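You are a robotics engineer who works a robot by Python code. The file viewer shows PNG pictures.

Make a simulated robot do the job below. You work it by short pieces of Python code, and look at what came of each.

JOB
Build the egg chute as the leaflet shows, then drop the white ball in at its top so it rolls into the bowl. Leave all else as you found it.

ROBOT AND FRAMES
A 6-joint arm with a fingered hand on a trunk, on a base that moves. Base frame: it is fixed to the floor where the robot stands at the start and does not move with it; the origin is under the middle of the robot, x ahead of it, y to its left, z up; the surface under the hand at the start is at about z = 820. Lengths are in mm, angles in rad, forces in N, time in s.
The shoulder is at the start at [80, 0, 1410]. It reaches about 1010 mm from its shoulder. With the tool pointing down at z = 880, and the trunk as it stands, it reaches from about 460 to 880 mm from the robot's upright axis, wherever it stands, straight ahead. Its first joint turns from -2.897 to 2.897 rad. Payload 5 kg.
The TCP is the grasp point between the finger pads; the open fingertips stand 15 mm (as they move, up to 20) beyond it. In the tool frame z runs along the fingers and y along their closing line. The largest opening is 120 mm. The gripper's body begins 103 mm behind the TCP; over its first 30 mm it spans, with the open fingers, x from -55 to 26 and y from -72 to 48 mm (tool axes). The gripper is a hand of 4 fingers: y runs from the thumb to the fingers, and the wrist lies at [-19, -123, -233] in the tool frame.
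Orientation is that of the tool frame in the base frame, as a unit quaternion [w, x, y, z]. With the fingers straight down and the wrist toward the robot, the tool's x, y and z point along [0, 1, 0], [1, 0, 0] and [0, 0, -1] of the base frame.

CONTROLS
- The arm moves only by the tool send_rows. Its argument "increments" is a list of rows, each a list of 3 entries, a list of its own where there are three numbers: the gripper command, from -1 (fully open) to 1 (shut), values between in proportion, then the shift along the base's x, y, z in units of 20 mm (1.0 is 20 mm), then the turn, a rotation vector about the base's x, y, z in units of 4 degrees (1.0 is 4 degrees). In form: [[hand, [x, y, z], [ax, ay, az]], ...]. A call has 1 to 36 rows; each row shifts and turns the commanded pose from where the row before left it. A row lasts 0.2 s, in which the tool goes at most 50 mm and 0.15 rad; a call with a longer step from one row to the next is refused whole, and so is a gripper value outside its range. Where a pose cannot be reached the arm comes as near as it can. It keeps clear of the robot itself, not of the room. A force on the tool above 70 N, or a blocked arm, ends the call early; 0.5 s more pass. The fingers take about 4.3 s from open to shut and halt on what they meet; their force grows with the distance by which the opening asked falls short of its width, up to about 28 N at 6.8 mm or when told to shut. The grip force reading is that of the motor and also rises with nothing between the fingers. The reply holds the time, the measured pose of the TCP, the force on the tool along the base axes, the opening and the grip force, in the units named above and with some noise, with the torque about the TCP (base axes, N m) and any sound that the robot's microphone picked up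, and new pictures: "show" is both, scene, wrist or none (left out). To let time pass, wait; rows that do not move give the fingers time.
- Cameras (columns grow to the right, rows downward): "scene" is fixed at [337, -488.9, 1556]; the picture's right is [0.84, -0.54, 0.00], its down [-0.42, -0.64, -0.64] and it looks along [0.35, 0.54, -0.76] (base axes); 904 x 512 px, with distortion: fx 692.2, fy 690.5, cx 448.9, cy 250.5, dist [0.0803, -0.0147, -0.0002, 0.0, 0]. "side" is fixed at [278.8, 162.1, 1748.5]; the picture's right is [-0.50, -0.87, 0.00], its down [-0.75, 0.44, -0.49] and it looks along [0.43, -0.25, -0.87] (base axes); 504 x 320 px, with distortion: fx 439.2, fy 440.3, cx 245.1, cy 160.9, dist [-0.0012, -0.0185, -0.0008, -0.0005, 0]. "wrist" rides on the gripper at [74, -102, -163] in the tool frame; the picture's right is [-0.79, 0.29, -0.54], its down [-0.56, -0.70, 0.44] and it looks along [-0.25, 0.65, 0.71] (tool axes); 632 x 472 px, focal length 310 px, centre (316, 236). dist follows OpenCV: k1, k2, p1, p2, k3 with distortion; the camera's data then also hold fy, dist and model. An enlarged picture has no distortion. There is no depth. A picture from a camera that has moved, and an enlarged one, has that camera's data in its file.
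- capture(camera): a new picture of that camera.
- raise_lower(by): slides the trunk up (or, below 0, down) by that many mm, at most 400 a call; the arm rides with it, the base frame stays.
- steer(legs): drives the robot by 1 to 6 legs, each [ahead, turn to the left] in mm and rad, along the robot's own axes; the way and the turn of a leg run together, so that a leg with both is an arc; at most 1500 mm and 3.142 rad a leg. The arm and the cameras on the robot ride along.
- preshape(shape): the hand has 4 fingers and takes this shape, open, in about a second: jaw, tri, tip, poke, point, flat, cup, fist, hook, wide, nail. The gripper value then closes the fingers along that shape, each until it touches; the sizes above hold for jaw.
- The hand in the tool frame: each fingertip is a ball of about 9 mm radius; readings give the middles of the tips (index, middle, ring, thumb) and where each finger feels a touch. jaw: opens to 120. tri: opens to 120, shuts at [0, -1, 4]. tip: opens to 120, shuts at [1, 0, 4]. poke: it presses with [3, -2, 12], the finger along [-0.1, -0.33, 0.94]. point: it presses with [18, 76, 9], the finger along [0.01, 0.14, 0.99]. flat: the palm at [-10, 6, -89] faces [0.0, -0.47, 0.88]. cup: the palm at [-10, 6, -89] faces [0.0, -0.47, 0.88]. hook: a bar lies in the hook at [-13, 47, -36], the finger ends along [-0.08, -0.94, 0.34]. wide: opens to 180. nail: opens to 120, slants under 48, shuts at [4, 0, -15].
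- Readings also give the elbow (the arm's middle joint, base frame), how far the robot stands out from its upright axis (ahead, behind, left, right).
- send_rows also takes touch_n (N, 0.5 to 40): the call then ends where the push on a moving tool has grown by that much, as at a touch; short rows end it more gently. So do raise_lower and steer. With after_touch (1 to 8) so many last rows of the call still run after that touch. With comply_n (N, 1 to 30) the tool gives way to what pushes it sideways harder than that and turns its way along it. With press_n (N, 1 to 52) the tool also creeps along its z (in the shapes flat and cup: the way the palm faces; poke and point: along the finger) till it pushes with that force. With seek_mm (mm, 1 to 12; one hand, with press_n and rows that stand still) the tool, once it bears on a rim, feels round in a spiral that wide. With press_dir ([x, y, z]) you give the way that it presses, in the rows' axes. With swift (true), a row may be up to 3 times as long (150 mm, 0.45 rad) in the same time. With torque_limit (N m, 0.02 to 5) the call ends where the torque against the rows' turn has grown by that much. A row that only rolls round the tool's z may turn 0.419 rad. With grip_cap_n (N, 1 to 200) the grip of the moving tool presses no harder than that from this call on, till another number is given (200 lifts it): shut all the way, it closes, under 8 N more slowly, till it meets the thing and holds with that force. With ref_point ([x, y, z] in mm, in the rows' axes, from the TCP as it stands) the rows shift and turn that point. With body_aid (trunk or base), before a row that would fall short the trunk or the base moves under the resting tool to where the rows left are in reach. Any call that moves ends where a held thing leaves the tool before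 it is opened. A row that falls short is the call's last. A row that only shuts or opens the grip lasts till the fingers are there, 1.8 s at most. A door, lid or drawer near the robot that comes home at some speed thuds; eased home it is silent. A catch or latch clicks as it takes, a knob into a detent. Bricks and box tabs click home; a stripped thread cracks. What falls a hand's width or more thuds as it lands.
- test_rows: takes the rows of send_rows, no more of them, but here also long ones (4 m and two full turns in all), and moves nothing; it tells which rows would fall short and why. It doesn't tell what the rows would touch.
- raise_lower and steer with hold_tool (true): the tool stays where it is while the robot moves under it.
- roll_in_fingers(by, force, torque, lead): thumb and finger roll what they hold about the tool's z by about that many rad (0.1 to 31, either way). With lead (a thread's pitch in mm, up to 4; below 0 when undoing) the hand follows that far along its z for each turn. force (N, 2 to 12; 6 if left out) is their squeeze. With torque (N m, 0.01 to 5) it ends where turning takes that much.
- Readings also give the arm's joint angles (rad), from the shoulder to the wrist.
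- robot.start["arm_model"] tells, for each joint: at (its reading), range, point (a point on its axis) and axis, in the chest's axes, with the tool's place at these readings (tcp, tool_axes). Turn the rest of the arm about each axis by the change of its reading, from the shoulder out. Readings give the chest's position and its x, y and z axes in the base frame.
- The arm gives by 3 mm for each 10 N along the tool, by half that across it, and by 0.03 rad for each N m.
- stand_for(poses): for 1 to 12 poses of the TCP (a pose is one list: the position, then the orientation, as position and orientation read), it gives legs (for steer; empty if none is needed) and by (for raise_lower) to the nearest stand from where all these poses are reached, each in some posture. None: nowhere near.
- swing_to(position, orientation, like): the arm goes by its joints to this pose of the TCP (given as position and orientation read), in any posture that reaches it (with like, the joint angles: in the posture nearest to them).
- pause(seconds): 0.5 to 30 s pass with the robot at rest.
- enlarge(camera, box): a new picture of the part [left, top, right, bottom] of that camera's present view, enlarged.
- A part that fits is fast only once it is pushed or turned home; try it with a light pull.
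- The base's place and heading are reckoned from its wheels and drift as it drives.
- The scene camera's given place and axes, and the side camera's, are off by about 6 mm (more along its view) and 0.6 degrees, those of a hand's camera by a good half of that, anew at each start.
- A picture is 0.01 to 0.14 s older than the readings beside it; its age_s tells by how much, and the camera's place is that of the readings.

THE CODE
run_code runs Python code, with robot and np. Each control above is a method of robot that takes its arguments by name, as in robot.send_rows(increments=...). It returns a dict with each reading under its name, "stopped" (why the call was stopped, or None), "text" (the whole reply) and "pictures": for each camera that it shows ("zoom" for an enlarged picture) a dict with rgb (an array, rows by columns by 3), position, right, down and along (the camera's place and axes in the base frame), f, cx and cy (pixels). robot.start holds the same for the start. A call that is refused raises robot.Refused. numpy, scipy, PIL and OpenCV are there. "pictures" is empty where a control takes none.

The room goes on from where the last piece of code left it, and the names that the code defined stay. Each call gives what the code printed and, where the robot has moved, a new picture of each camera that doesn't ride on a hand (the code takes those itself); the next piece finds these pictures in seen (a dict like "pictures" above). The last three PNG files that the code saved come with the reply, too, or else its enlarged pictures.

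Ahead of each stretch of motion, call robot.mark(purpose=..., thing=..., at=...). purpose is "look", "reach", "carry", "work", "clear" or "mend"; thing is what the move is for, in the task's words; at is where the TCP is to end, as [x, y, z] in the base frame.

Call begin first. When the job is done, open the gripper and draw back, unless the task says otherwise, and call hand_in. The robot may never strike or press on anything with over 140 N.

Request:
begin()

```text
The code runs in /workdir/runs/start0.
clock: 0.0
position: [453.5, 386.2, 991.9]
orientation: [0.0, 0.707, 0.707, 0.0]
force: [0.3, -1.1, -0.1]
wrist_torque: [-0.03, 0.01, 0.01]
finger_gap: 119.7
gripper_force: 0.1
shape: jaw
fingertips: [[7.6, 68.3, 4.1], [-14.8, 68.9, 4.5], [-35.9, 69.4, -0.1], [-0.1, -69.0, 1.7]]
joint angles: [-0.972, 0.311, 0.0, 1.97, -0.541, -1.838, 0.709]
elbow: [169.7, 134.6, 1032.4]
trunk travel left (down, up): [-689.0, 151.0]
robot x, y, heading: [3.8, -2.2, -0.005]
stands out: [545.0, 296.0, 478.0, 338.0]
chest position: [-0.2, -0.6, 1410.3]
chest axes: [[1.0, 0.0, -0.0001], [0.0, 1.0, -0.0001], [0.0001, 0.0001, 1.0]]
at 0 s; pictures: scene, side
```

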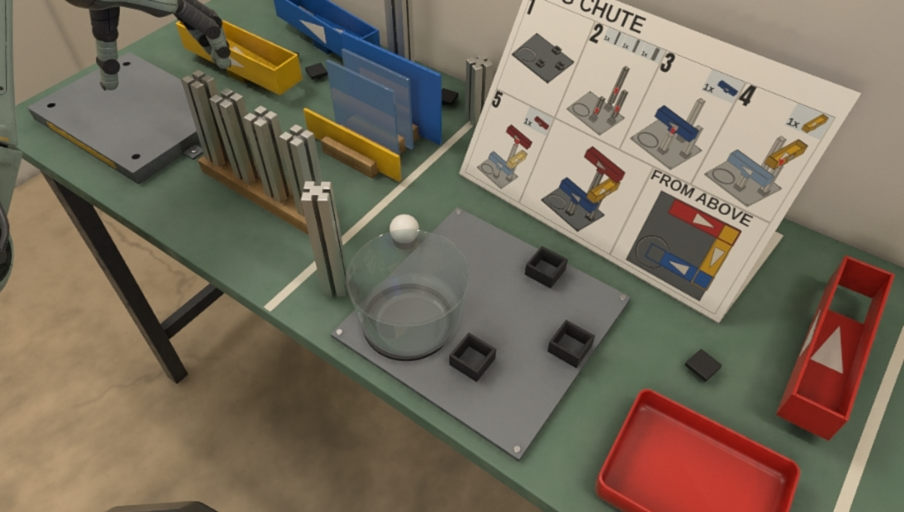

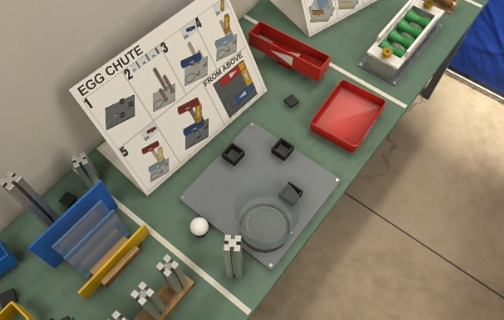

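```python
from PIL import Image
print(robot.start.keys())
def save(p,n):
    Image.fromarray(p['rgb']).save(n)
def zoom(cam,box,n):
    r=robot.enlarge(camera=cam,box=box)
    p=r['pictures']['zoom']; save(p,n); return p
z1=zoom('scene',[450,0,680,130],'z1.png')
z2=zoom('scene',[620,30,870,220],'z2.png')
z3=zoom('scene',[450,80,770,320],'z3.png')
print({k:v for k,v in z1.items() if k!='rgb'}, z1['rgb'].shape)
print(robot.start['arm_model'])
```

```text
dict_keys(['stopped', 'text', 'clock', 'position', 'orientation', 'force', 'wrist_torque', 'finger_gap', 'gripper_force', 'shape', 'fingertips', 'joint angles', 'elbow', 'trunk travel left (down, up)', 'robot x, y, heading', 'stands out', 'chest position', 'chest axes', 'pictures', 'arm_model'])
{'position': array([ 337. , -488.9, 1556. ]), 'right': array([ 0.8396, -0.5432,  0.    ]), 'down': array([-0.4152, -0.6418, -0.6448]), 'along': array([ 0.3503,  0.5414, -0.7644]), 'f': 2749.5, 'cx': -4.3, 'cy': 987.3, 'age_s': 0.021} (513, 904, 3)
{'at': [-0.97285, 0.31067, 0.0, 1.96995, -0.54123, -1.83801, 0.7086], 'range': [[-2.86234, 2.86234], [-1.15192, 2.16421], [0.0, 0.0], [0.03491, 2.56563], [-2.86234, 2.86234], [-2.00713, 2.00713], [-3.00197, 3.00197]], 'point': [[79.9, -0.2, 105.1], [79.9, -0.2, 0.1], [100.9, 30.7, -116.2], [170.8, 133.2, -375.7], [231.4, 222.2, -334.1], [330.0, 367.1, -183.5], [372.1, 367.1, -239.4]], 'axis': [[0.0001, 0.0001, -1.0], [0.8265, -0.5629, 0.0], [0.0, 0.0, 0.0], [0.8265, -0.5629, 0.0], [0.4269, 0.6267, 0.6519], [0.5193, -0.7601, 0.3907], [0.6014, 0.0002, -0.7989]], 'slides': [False, False, False, False, False, False, False], 'tcp': [452.9, 386.6, -416.5], 'tool_axes': [[0.0009, 1.0, 0.0009], [1.0, -0.0009, -0.0005], [-0.0005, 0.0009, -1.0]]}
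at 1 s; pictures: z1.png, z2.png, z3.png
```

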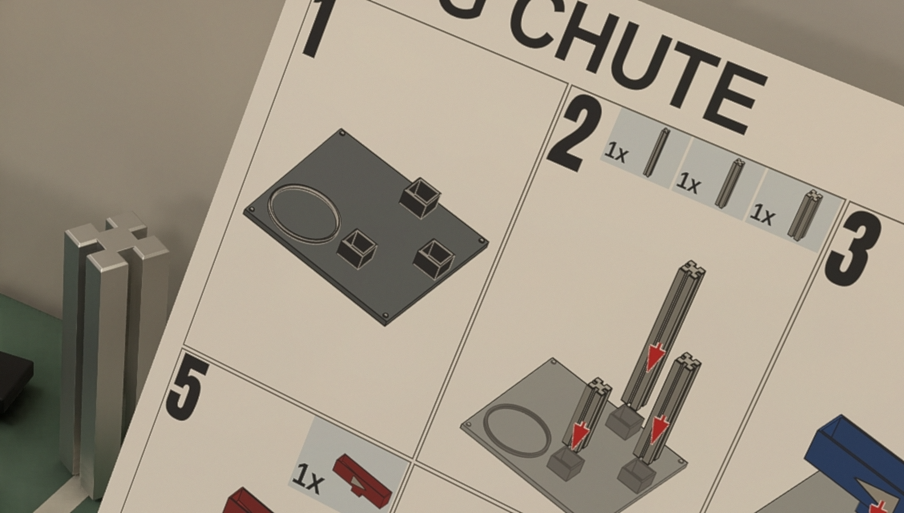

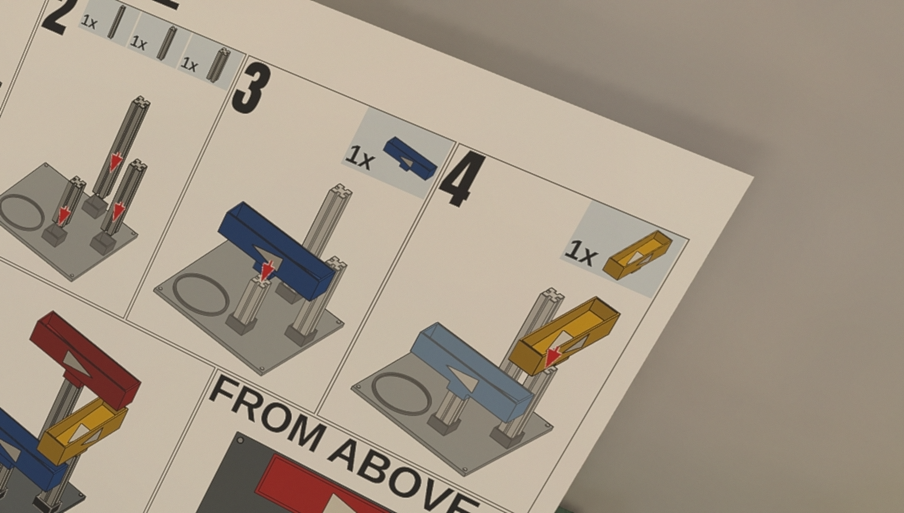

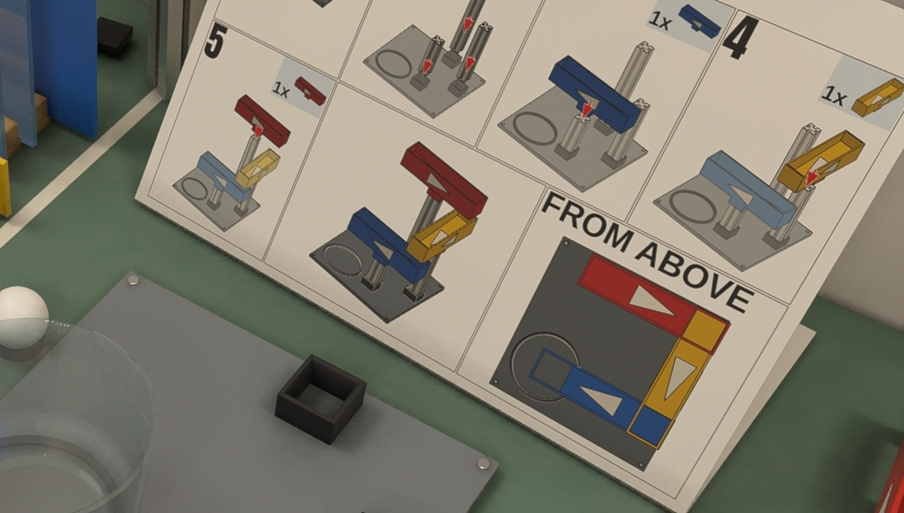

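```python
z1=zoom('scene',[610,170,770,310],'z1.png')
z2=zoom('scene',[470,110,640,240],'z2.png')
z3=zoom('scene',[160,0,500,200],'z3.png')
```

```text
at 1 s; pictures: z1.png, z2.png, z3.png
```

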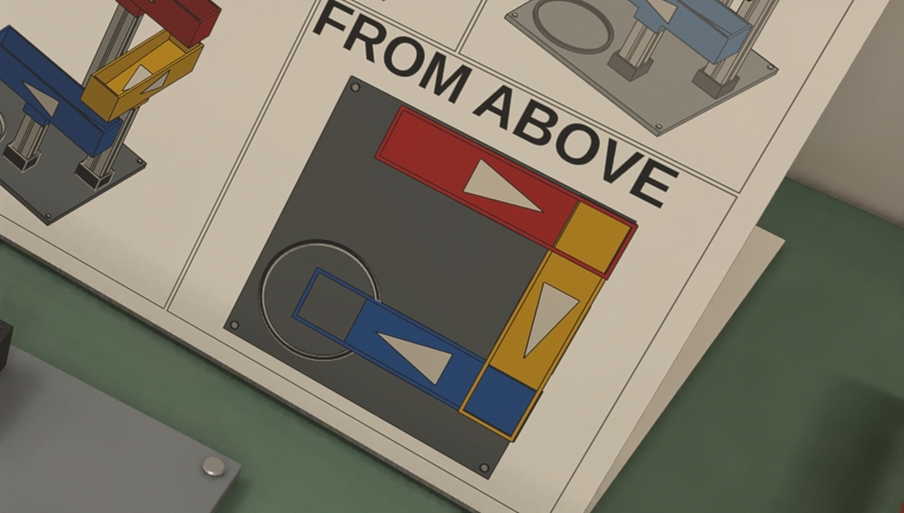

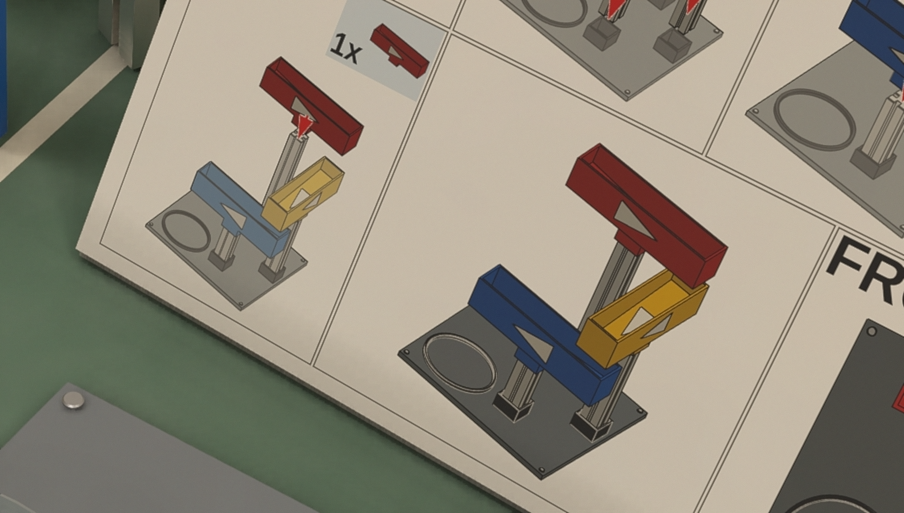

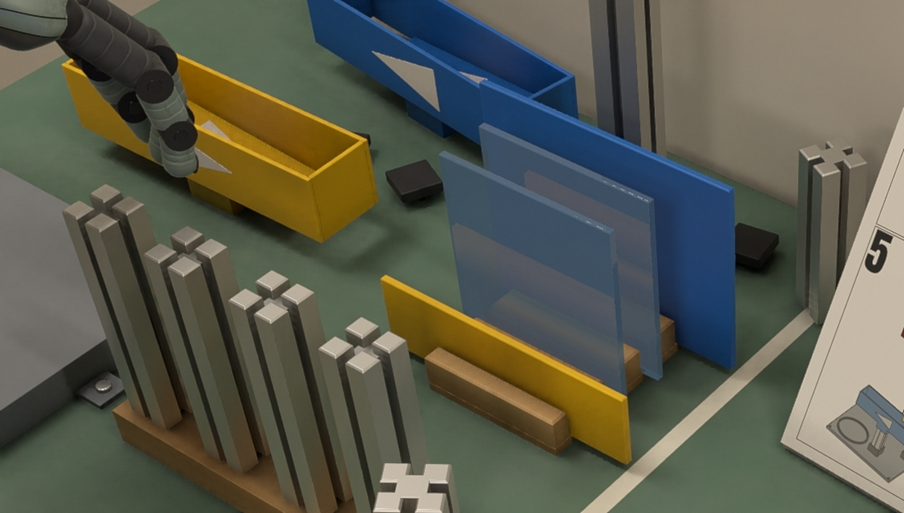

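```python
z1=zoom('side',[0,130,252,320],'z1.png')
z2=zoom('side',[230,0,504,170],'z2.png')
w=robot.capture(camera='wrist')['pictures']['wrist'];save(w,'z3.png')
print({k:v for k,v in w.items() if k!='rgb'})
```

```text
{'position': array([ 349.8,  461.7, 1156.4]), 'right': array([ 0.2869, -0.7901,  0.5416]), 'down': array([-0.7005, -0.5587, -0.444 ]), 'along': array([ 0.6534, -0.252 , -0.7138]), 'f': 310.0, 'cx': 316.0, 'cy': 236.0, 'age_s': 0.047}
at 1 s; pictures: z1.png, z2.png, z3.png
```

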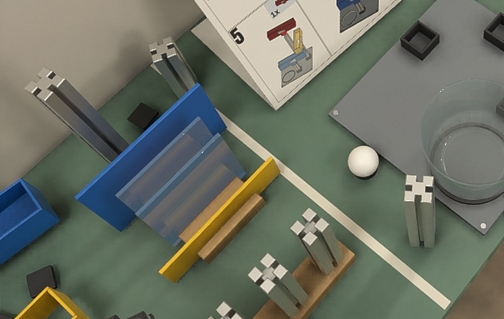

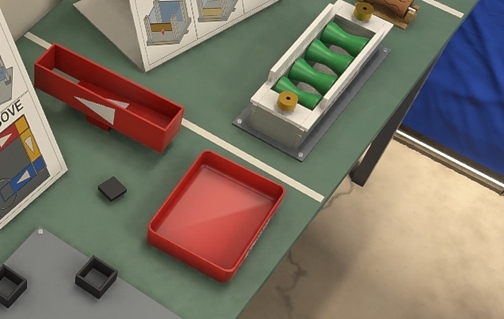

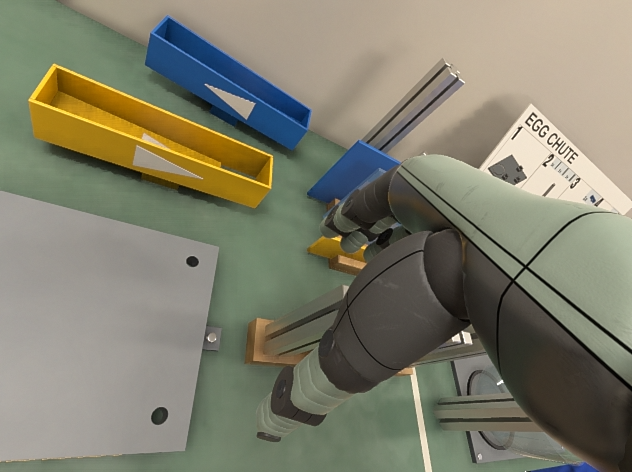

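```python
import cv2
from scipy.spatial.transform import Rotation as Rot
np.set_printoptions(precision=2,suppress=True,linewidth=150)
print({c:{k:v for k,v in p.items() if k!='rgb'} for c,p in robot.start['pictures'].items()})
def ray(p,u,v):
    x=(u-p['cx'])/p['f']; y=(v-p['cy'])/p.get('fy',p['f'])
    if 'dist' in p and p['dist'] is not None:
        K=np.array([[p['f'],0,p['cx']],[0,p.get('fy',p['f']),p['cy']],[0,0,1.]])
        x,y=cv2.undistortPoints(np.array([[[u,v]]],float),K,np.array(p['dist'],float))[0,0]
    d=np.array(p['along'])+x*np.array(p['right'])+y*np.array(p['down'])
    return np.array(p['position'],float),d/np.linalg.norm(d)
def onz(p,u,v,z):
    o,d=ray(p,u,v); return o+d*(z-o[2])/d[2]
def proj(p,X):
    X=np.array(X,float)-p['position']; z=X@p['along']; x=X@p['right']/z; y=X@p['down']/z
    if 'dist' in p and p['dist'] is not None:
        k1,k2,p1,p2,k3=p['dist']; r2=x*x+y*y; s=1+k1*r2+k2*r2*r2+k3*r2**3
        x,y=x*s+2*p1*x*y+p2*(r2+2*x*x), y*s+p1*(r2+2*y*y)+2*p2*x*y
    return np.array([p['cx']+p['f']*x,p['cy']+p.get('fy',p['f'])*y]).T
def tri(*obs):
    A=np.zeros((3,3));b=np.zeros(3);R=[ray(*o) for o in obs]
    for o,d in R:
        M=np.eye(3)-np.outer(d,d);A+=M;b+=M@o
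    X=np.linalg.solve(A,b)
    return X,[round(float(np.linalg.norm(np.cross(X-o,d))),1) for o,d in R]
sA=zoom('scene',[400,220,640,400],'z1.png')
dA=zoom('side',[175,115,345,275],'z2.png')
sB=zoom('scene',[270,160,500,380],'z3.png')
print(sA['rgb'].shape,dA['rgb'].shape,sB['rgb'].shape)
```

```text
{'scene': {'position': array([ 337. , -488.9, 1556. ]), 'right': array([ 0.84, -0.54,  0.  ]), 'down': array([-0.42, -0.64, -0.64]), 'along': array([ 0.35,  0.54, -0.76]), 'f': 692.2, 'cx': 448.9, 'cy': 250.5, 'fy': 690.5, 'dist': array([ 0.08, -0.01, -0.  ,  0.  ,  0.  ]), 'model': 'radial', 'age_s': 0.036}, 'wrist': {'position': array([ 349.9,  461.7, 1156.4]), 'right': array([ 0.29, -0.79,  0.54]), 'down': array([-0.7 , -0.56, -0.44]), 'along': array([ 0.65, -0.25, -0.71]), 'f': 310.0, 'cx': 316.0, 'cy': 236.0, 'age_s': 0.029}, 'side': {'position': array([ 278.8,  162.1, 1748.5]), 'right': array([-0.5 , -0.87,  0.  ]), 'down': array([-0.75,  0.44, -0.49]), 'along': array([ 0.43, -0.25, -0.87]), 'f': 439.2, 'cx': 245.1, 'cy': 160.9, 'fy': 440.3, 'dist': array([-0.  , -0.02, -0.  , -0.  ,  0.  ]), 'model': 'radial', 'age_s': 0.044}}
(513, 904, 3) (319, 504, 3) (513, 904, 3)
at 1 s; pictures: z1.png, z2.png, z3.png
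```

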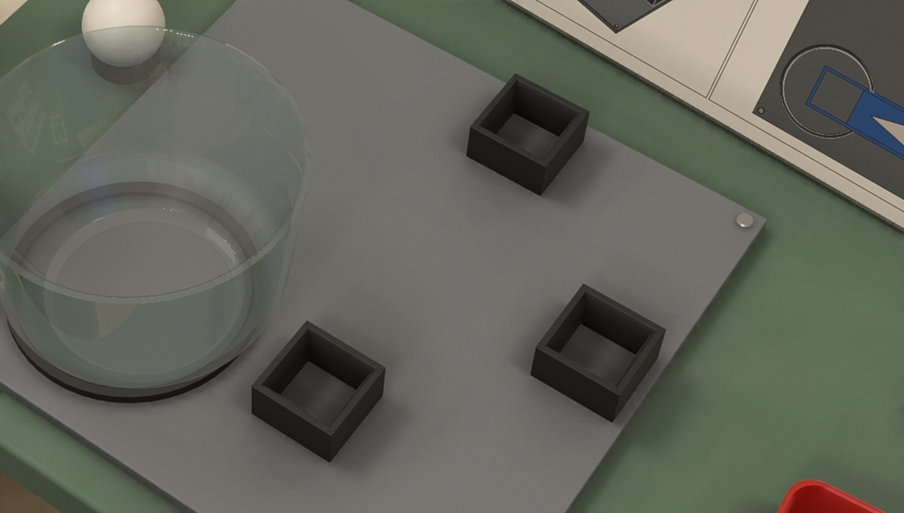

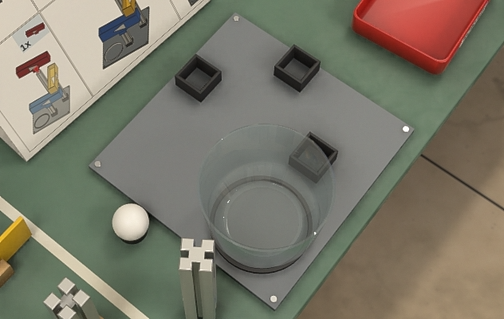

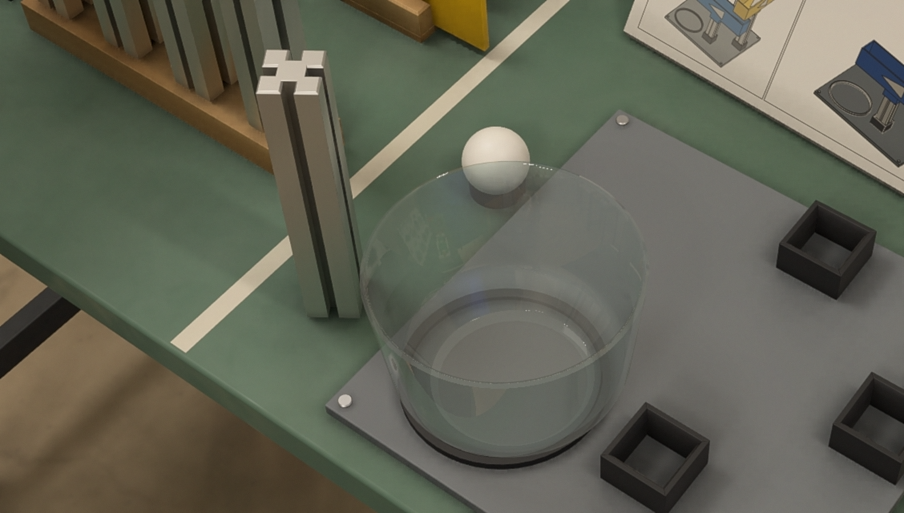

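```python
S=robot.start['pictures']['scene'];D=robot.start['pictures']['side'];W0=w
print('bolt NE',tri((sA,745,219),(dA,236,18)))
print('bolt NW',tri((sB,623,119),(dA,97,164)))
print('bolt SW',tri((sB,345,400),(dA,273.5,299)))
print('bolt SE',tri((S,517,448.5),(dA,405.5,129)))
print('ball',tri((sB,495.5,160),(dA,130,221)))
print('post top',tri((sB,292.5,71),(dA,197,253)))
print('sock far',tri((sA,529,119),(dA,198.5,74)))
print('sock right',tri((sA,600,339),(dA,297,64)))
print('sock near',tri((sA,318,377),(dA,313,153)))
print('post behind top',tri((S,480,63),(D,81,158)))
print('post tall top',tri((W0,454,72),(D,12,180)))
for n,uv in [('red',(838,345)),('tray',(700,460)),('yellow',(240,55)),('blue',(325,25))]:
    print(n,onz(S,*uv,870))
print(onz(sB,308,318,820),onz(sB,361,318,820))
```

```text
bolt NE (array([ 810.94, -164.88,  833.46]), [2.3, 2.3])
bolt NW (array([716.67,  75.47, 834.83]), [2.6, 2.6])
bolt SW (array([480.59, -16.42, 836.79]), [1.2, 1.2])
bolt SE (array([ 575.07, -256.34,  834.21]), [1.0, 1.0])
ball (array([628.41,  76.04, 851.26]), [1.3, 1.3])
post top (array([ 511.45,   53.6 , 1007.07]), [0.9, 0.9])
sock far (array([752.11, -78.21, 854.86]), [2.5, 2.5])
sock right (array([ 705.51, -187.26,  852.67]), [1.6, 1.6])
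sock near (array([ 595.78, -139.02,  854.47]), [0.8, 0.8])
post behind top (array([857. , 231.8, 938.7]), [2.0, 2.0])
post tall top (array([ 784.23,  343.07, 1065.35]), [2.6, 2.6])
red [ 946.41 -361.94  870.  ]
tray [ 714.08 -377.07  870.  ]
yellow [590.88 547.41 870.  ]
blue [751.2  553.45 870.  ]
[492.88  55.53 820.  ] [518.02  39.27 820.  ]
at 1 s; pictures: none, as the robot has not moved
```

```python
def big(p,n,s=2):
    Image.fromarray(p['rgb']).resize((p['rgb'].shape[1]*s,p['rgb'].shape[0]*s),Image.BICUBIC).save(n)
sC=zoom('scene',[400,45,550,135],'z1.png')
dC=zoom('side',[50,145,134,198],'z2.png');big(dC,'z2.png')
dT=zoom('side',[0,165,84,218],'z3.png');big(dT,'z3.png')
```

```text
at 1 s; pictures: z1.png, z2.png, z3.png
```

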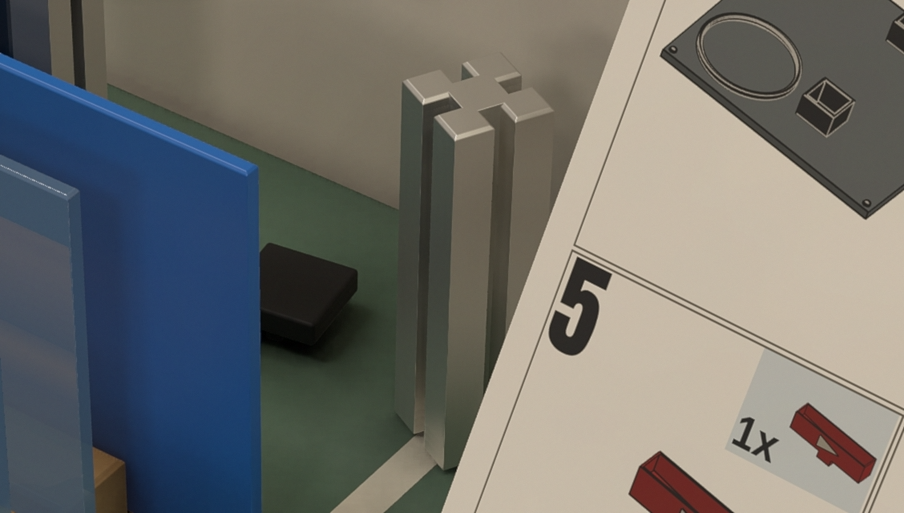

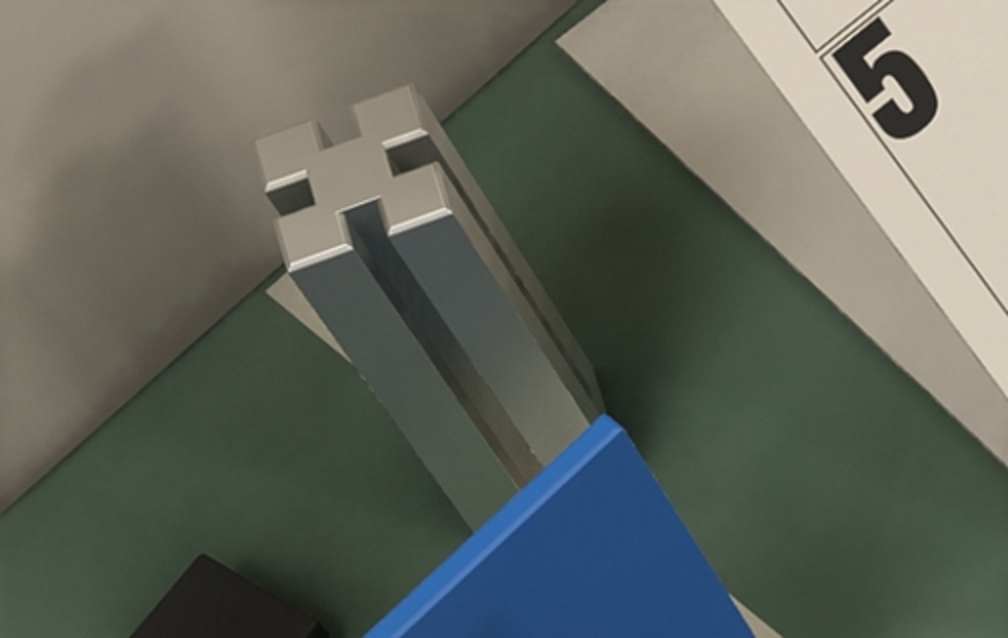

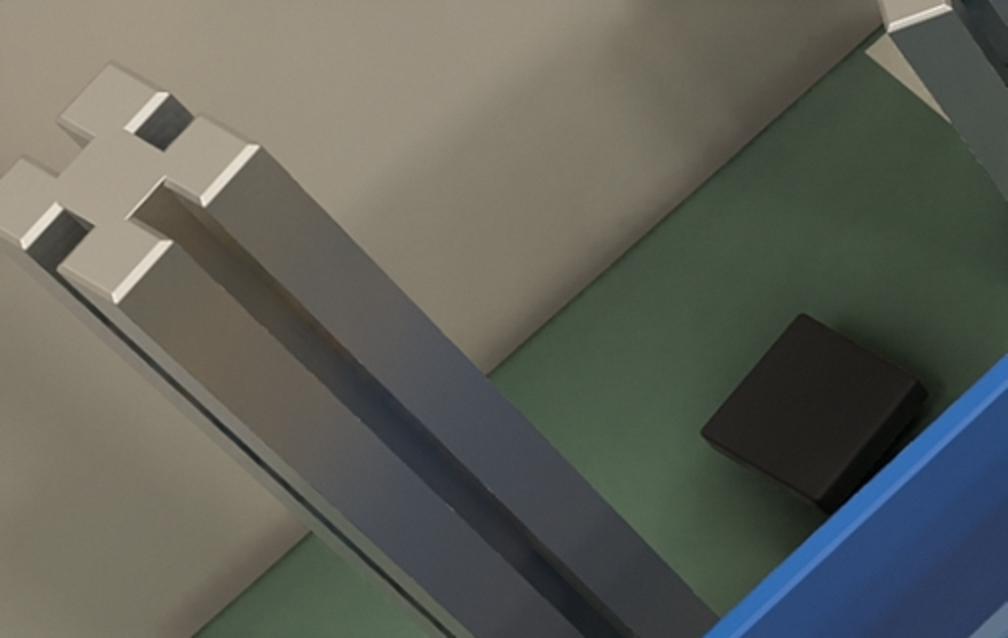

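```python
wT=zoom('wrist',[400,40,560,160],'z1.png');big(wT,'z1.png')
wY=zoom('wrist',[20,0,340,240],'z2.png');big(wY,'z2.png')
sY=zoom('scene',[165,0,395,130],'z3.png')
```

```text
at 1 s; pictures: z1.png, z2.png, z3.png
```

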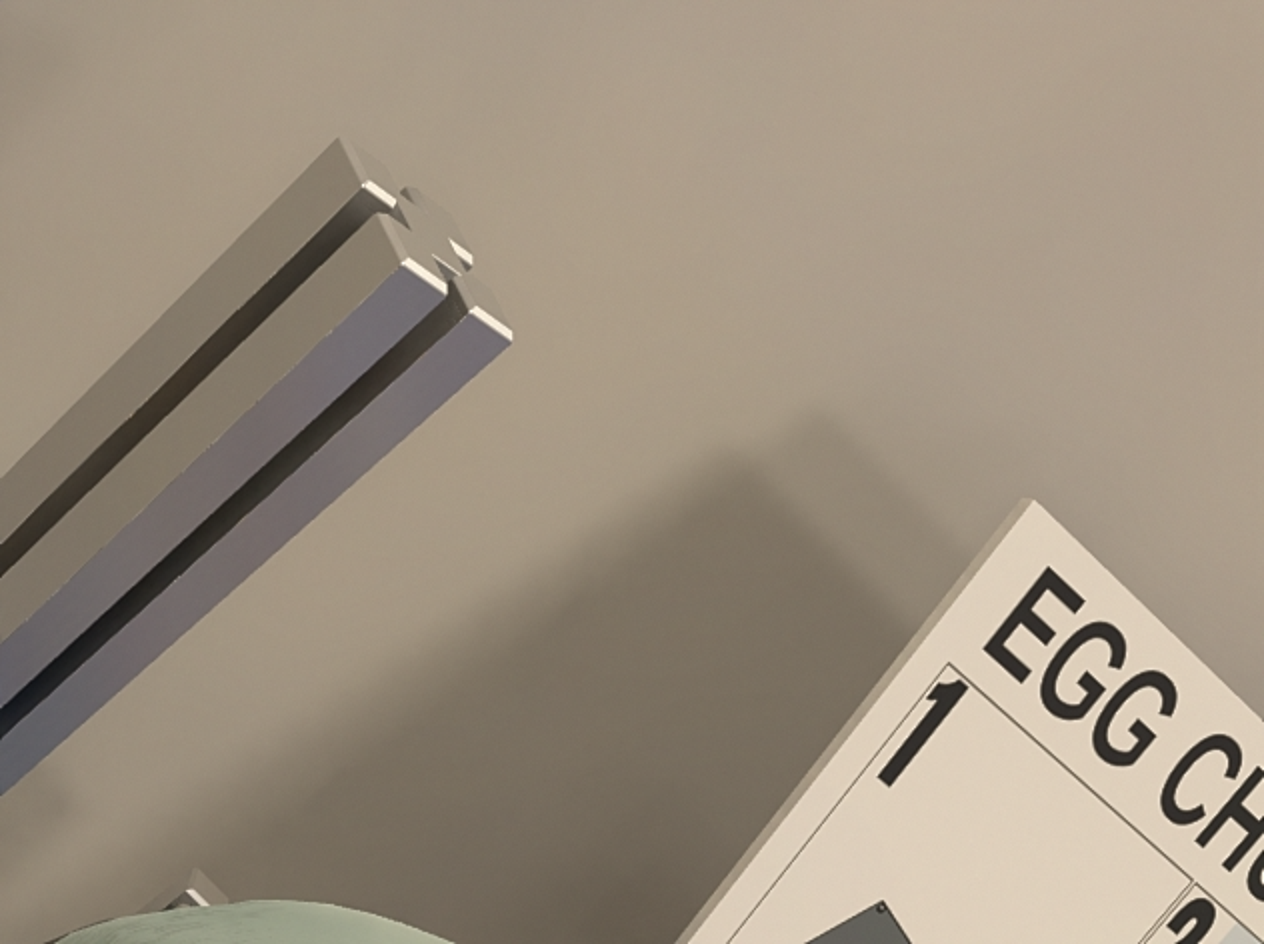

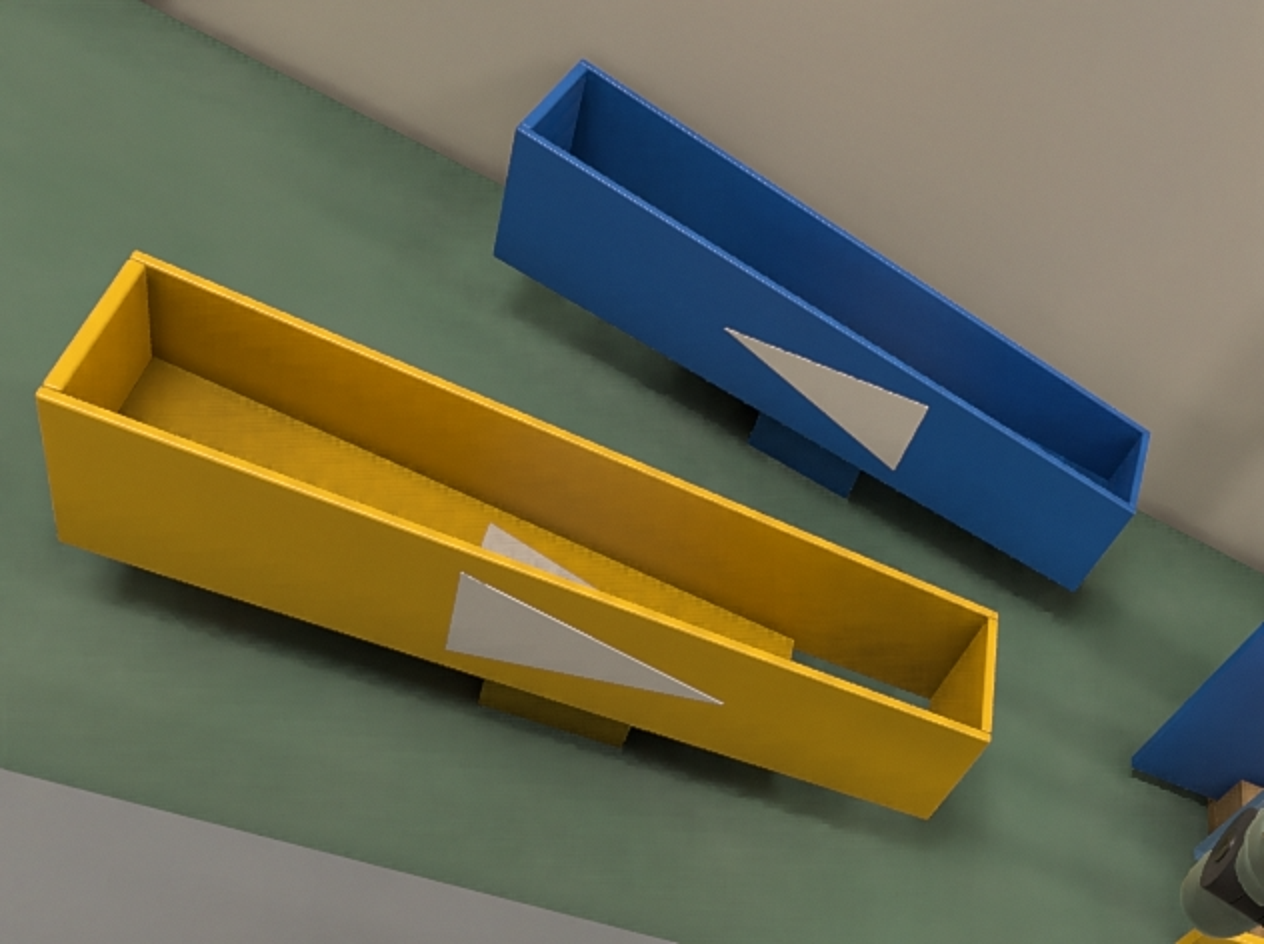

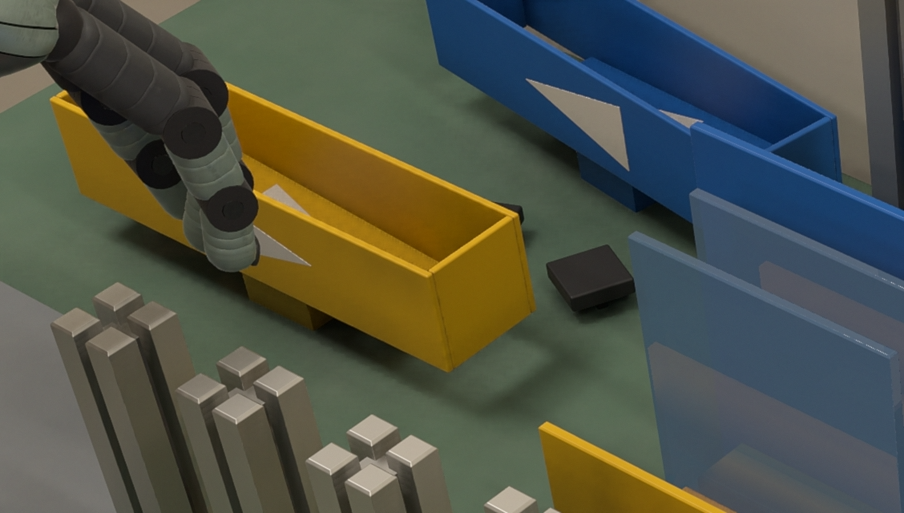

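```python
s1=zoom('scene',[400,315,550,400],'z1.png')
s2=zoom('scene',[495,290,645,375],'z2.png')
s3=zoom('scene',[470,222,620,307],'z3.png')
```

```text
at 1 s; pictures: z1.png, z2.png, z3.png
```

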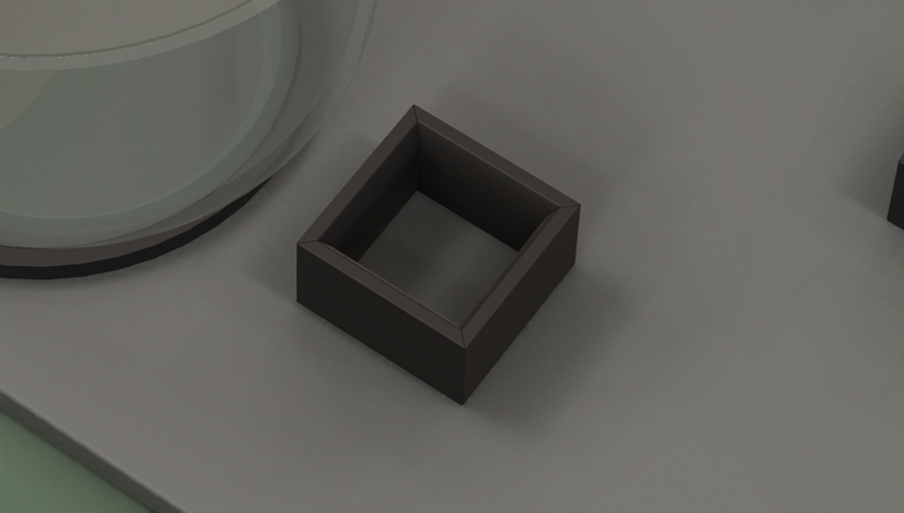

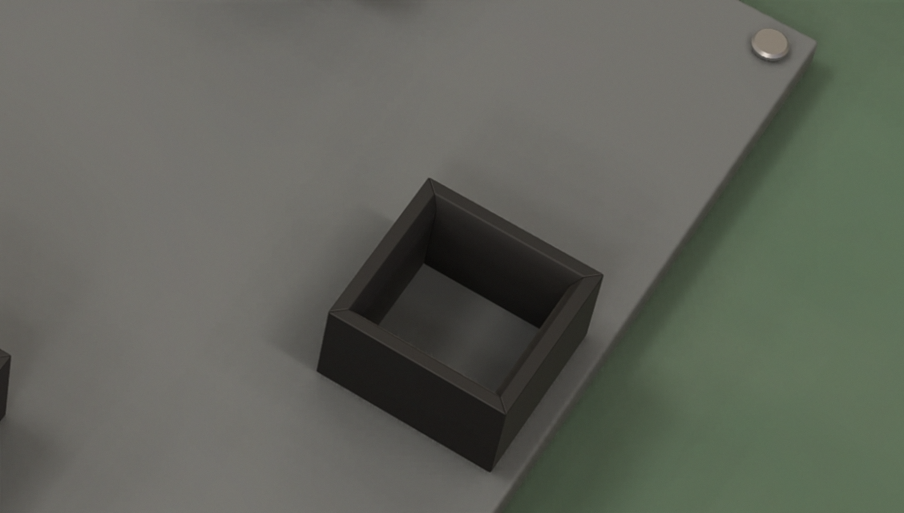

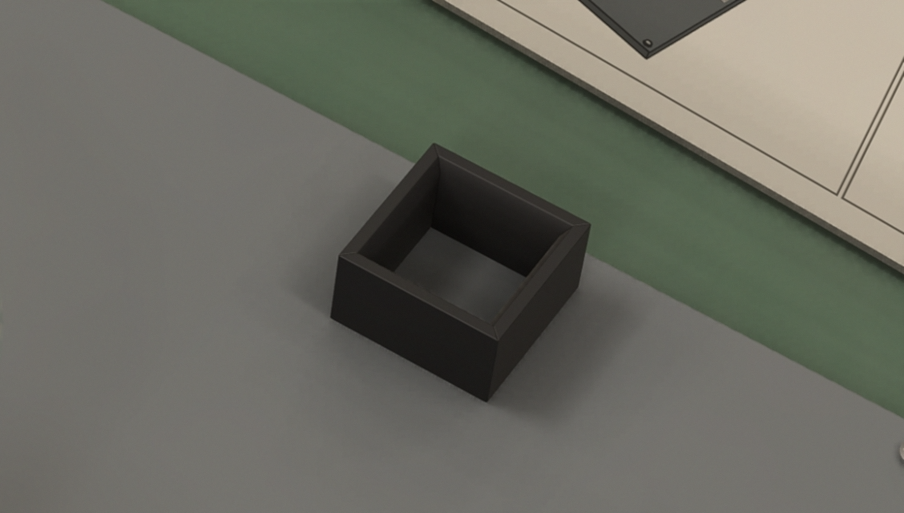

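```python
d1=zoom('side',[262,165,346,218],'z1.png');big(d1,'z1.png')
d2=zoom('side',[215,118,299,171],'z2.png');big(d2,'z2.png')
d3=zoom('side',[195,225,290,285],'z3.png');big(d3,'z3.png')
```

```text
at 1 s; pictures: z1.png, z2.png, z3.png
```

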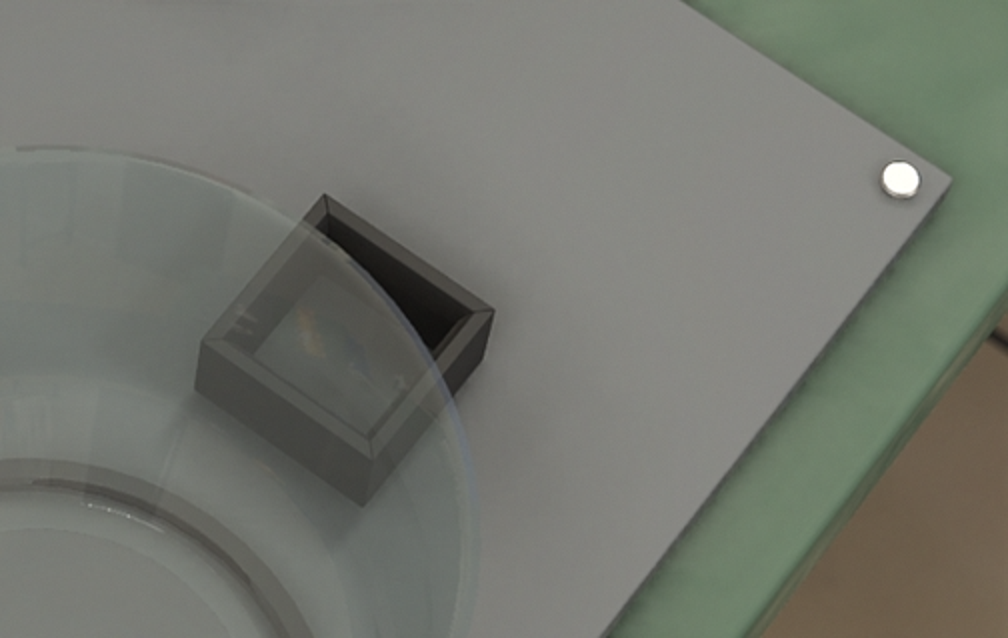

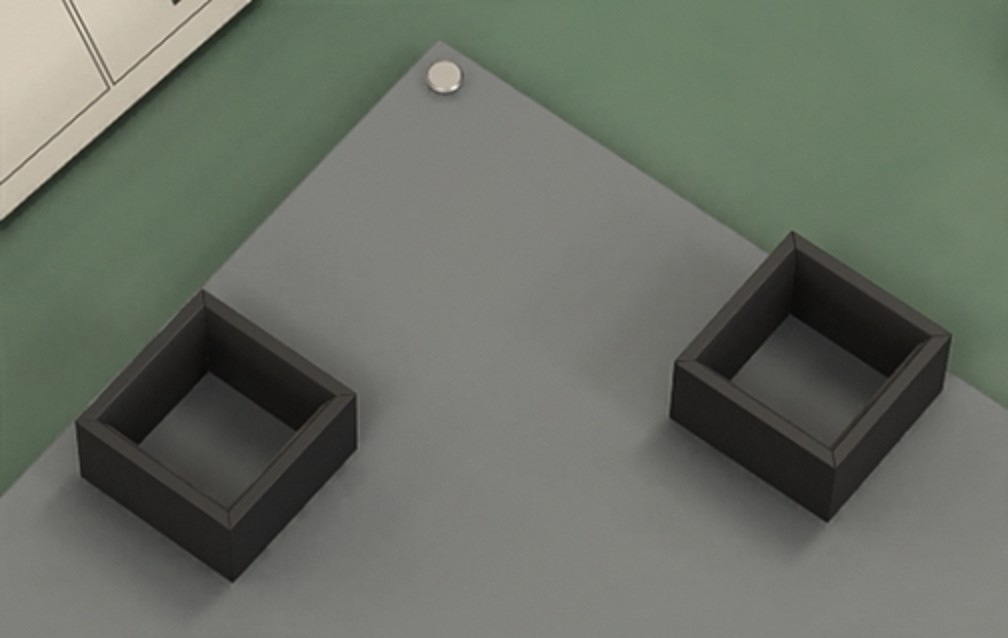

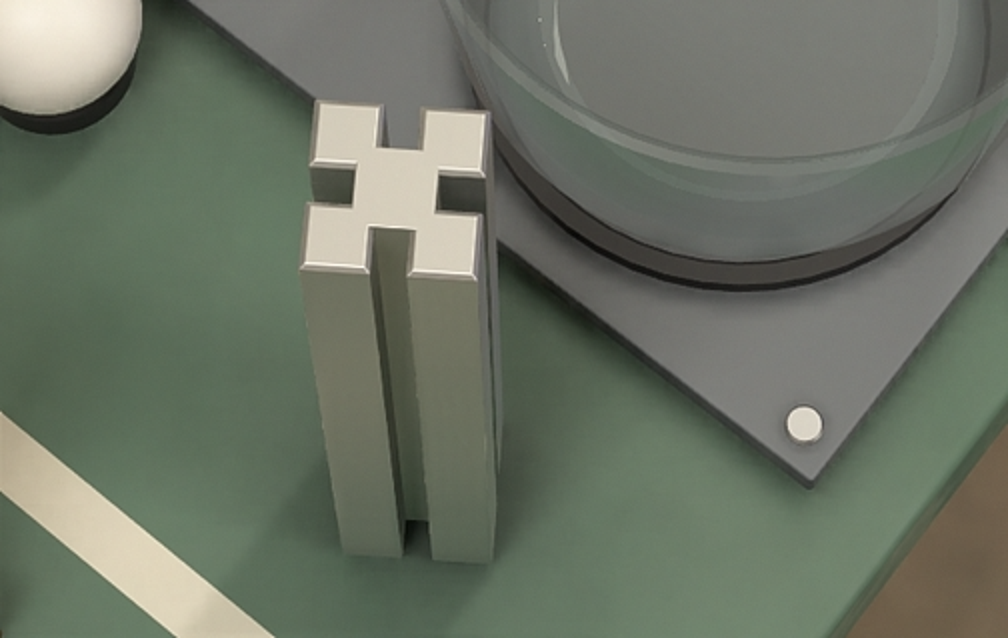

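```python
sR=zoom('scene',[600,250,904,445],'z1.png')
dR=zoom('side',[238,15,343,85],'z2.png');big(dR,'z2.png')
sF=zoom('scene',[85,10,245,100],'z3.png')
```

```text
at 1 s; pictures: z1.png, z2.png, z3.png
```

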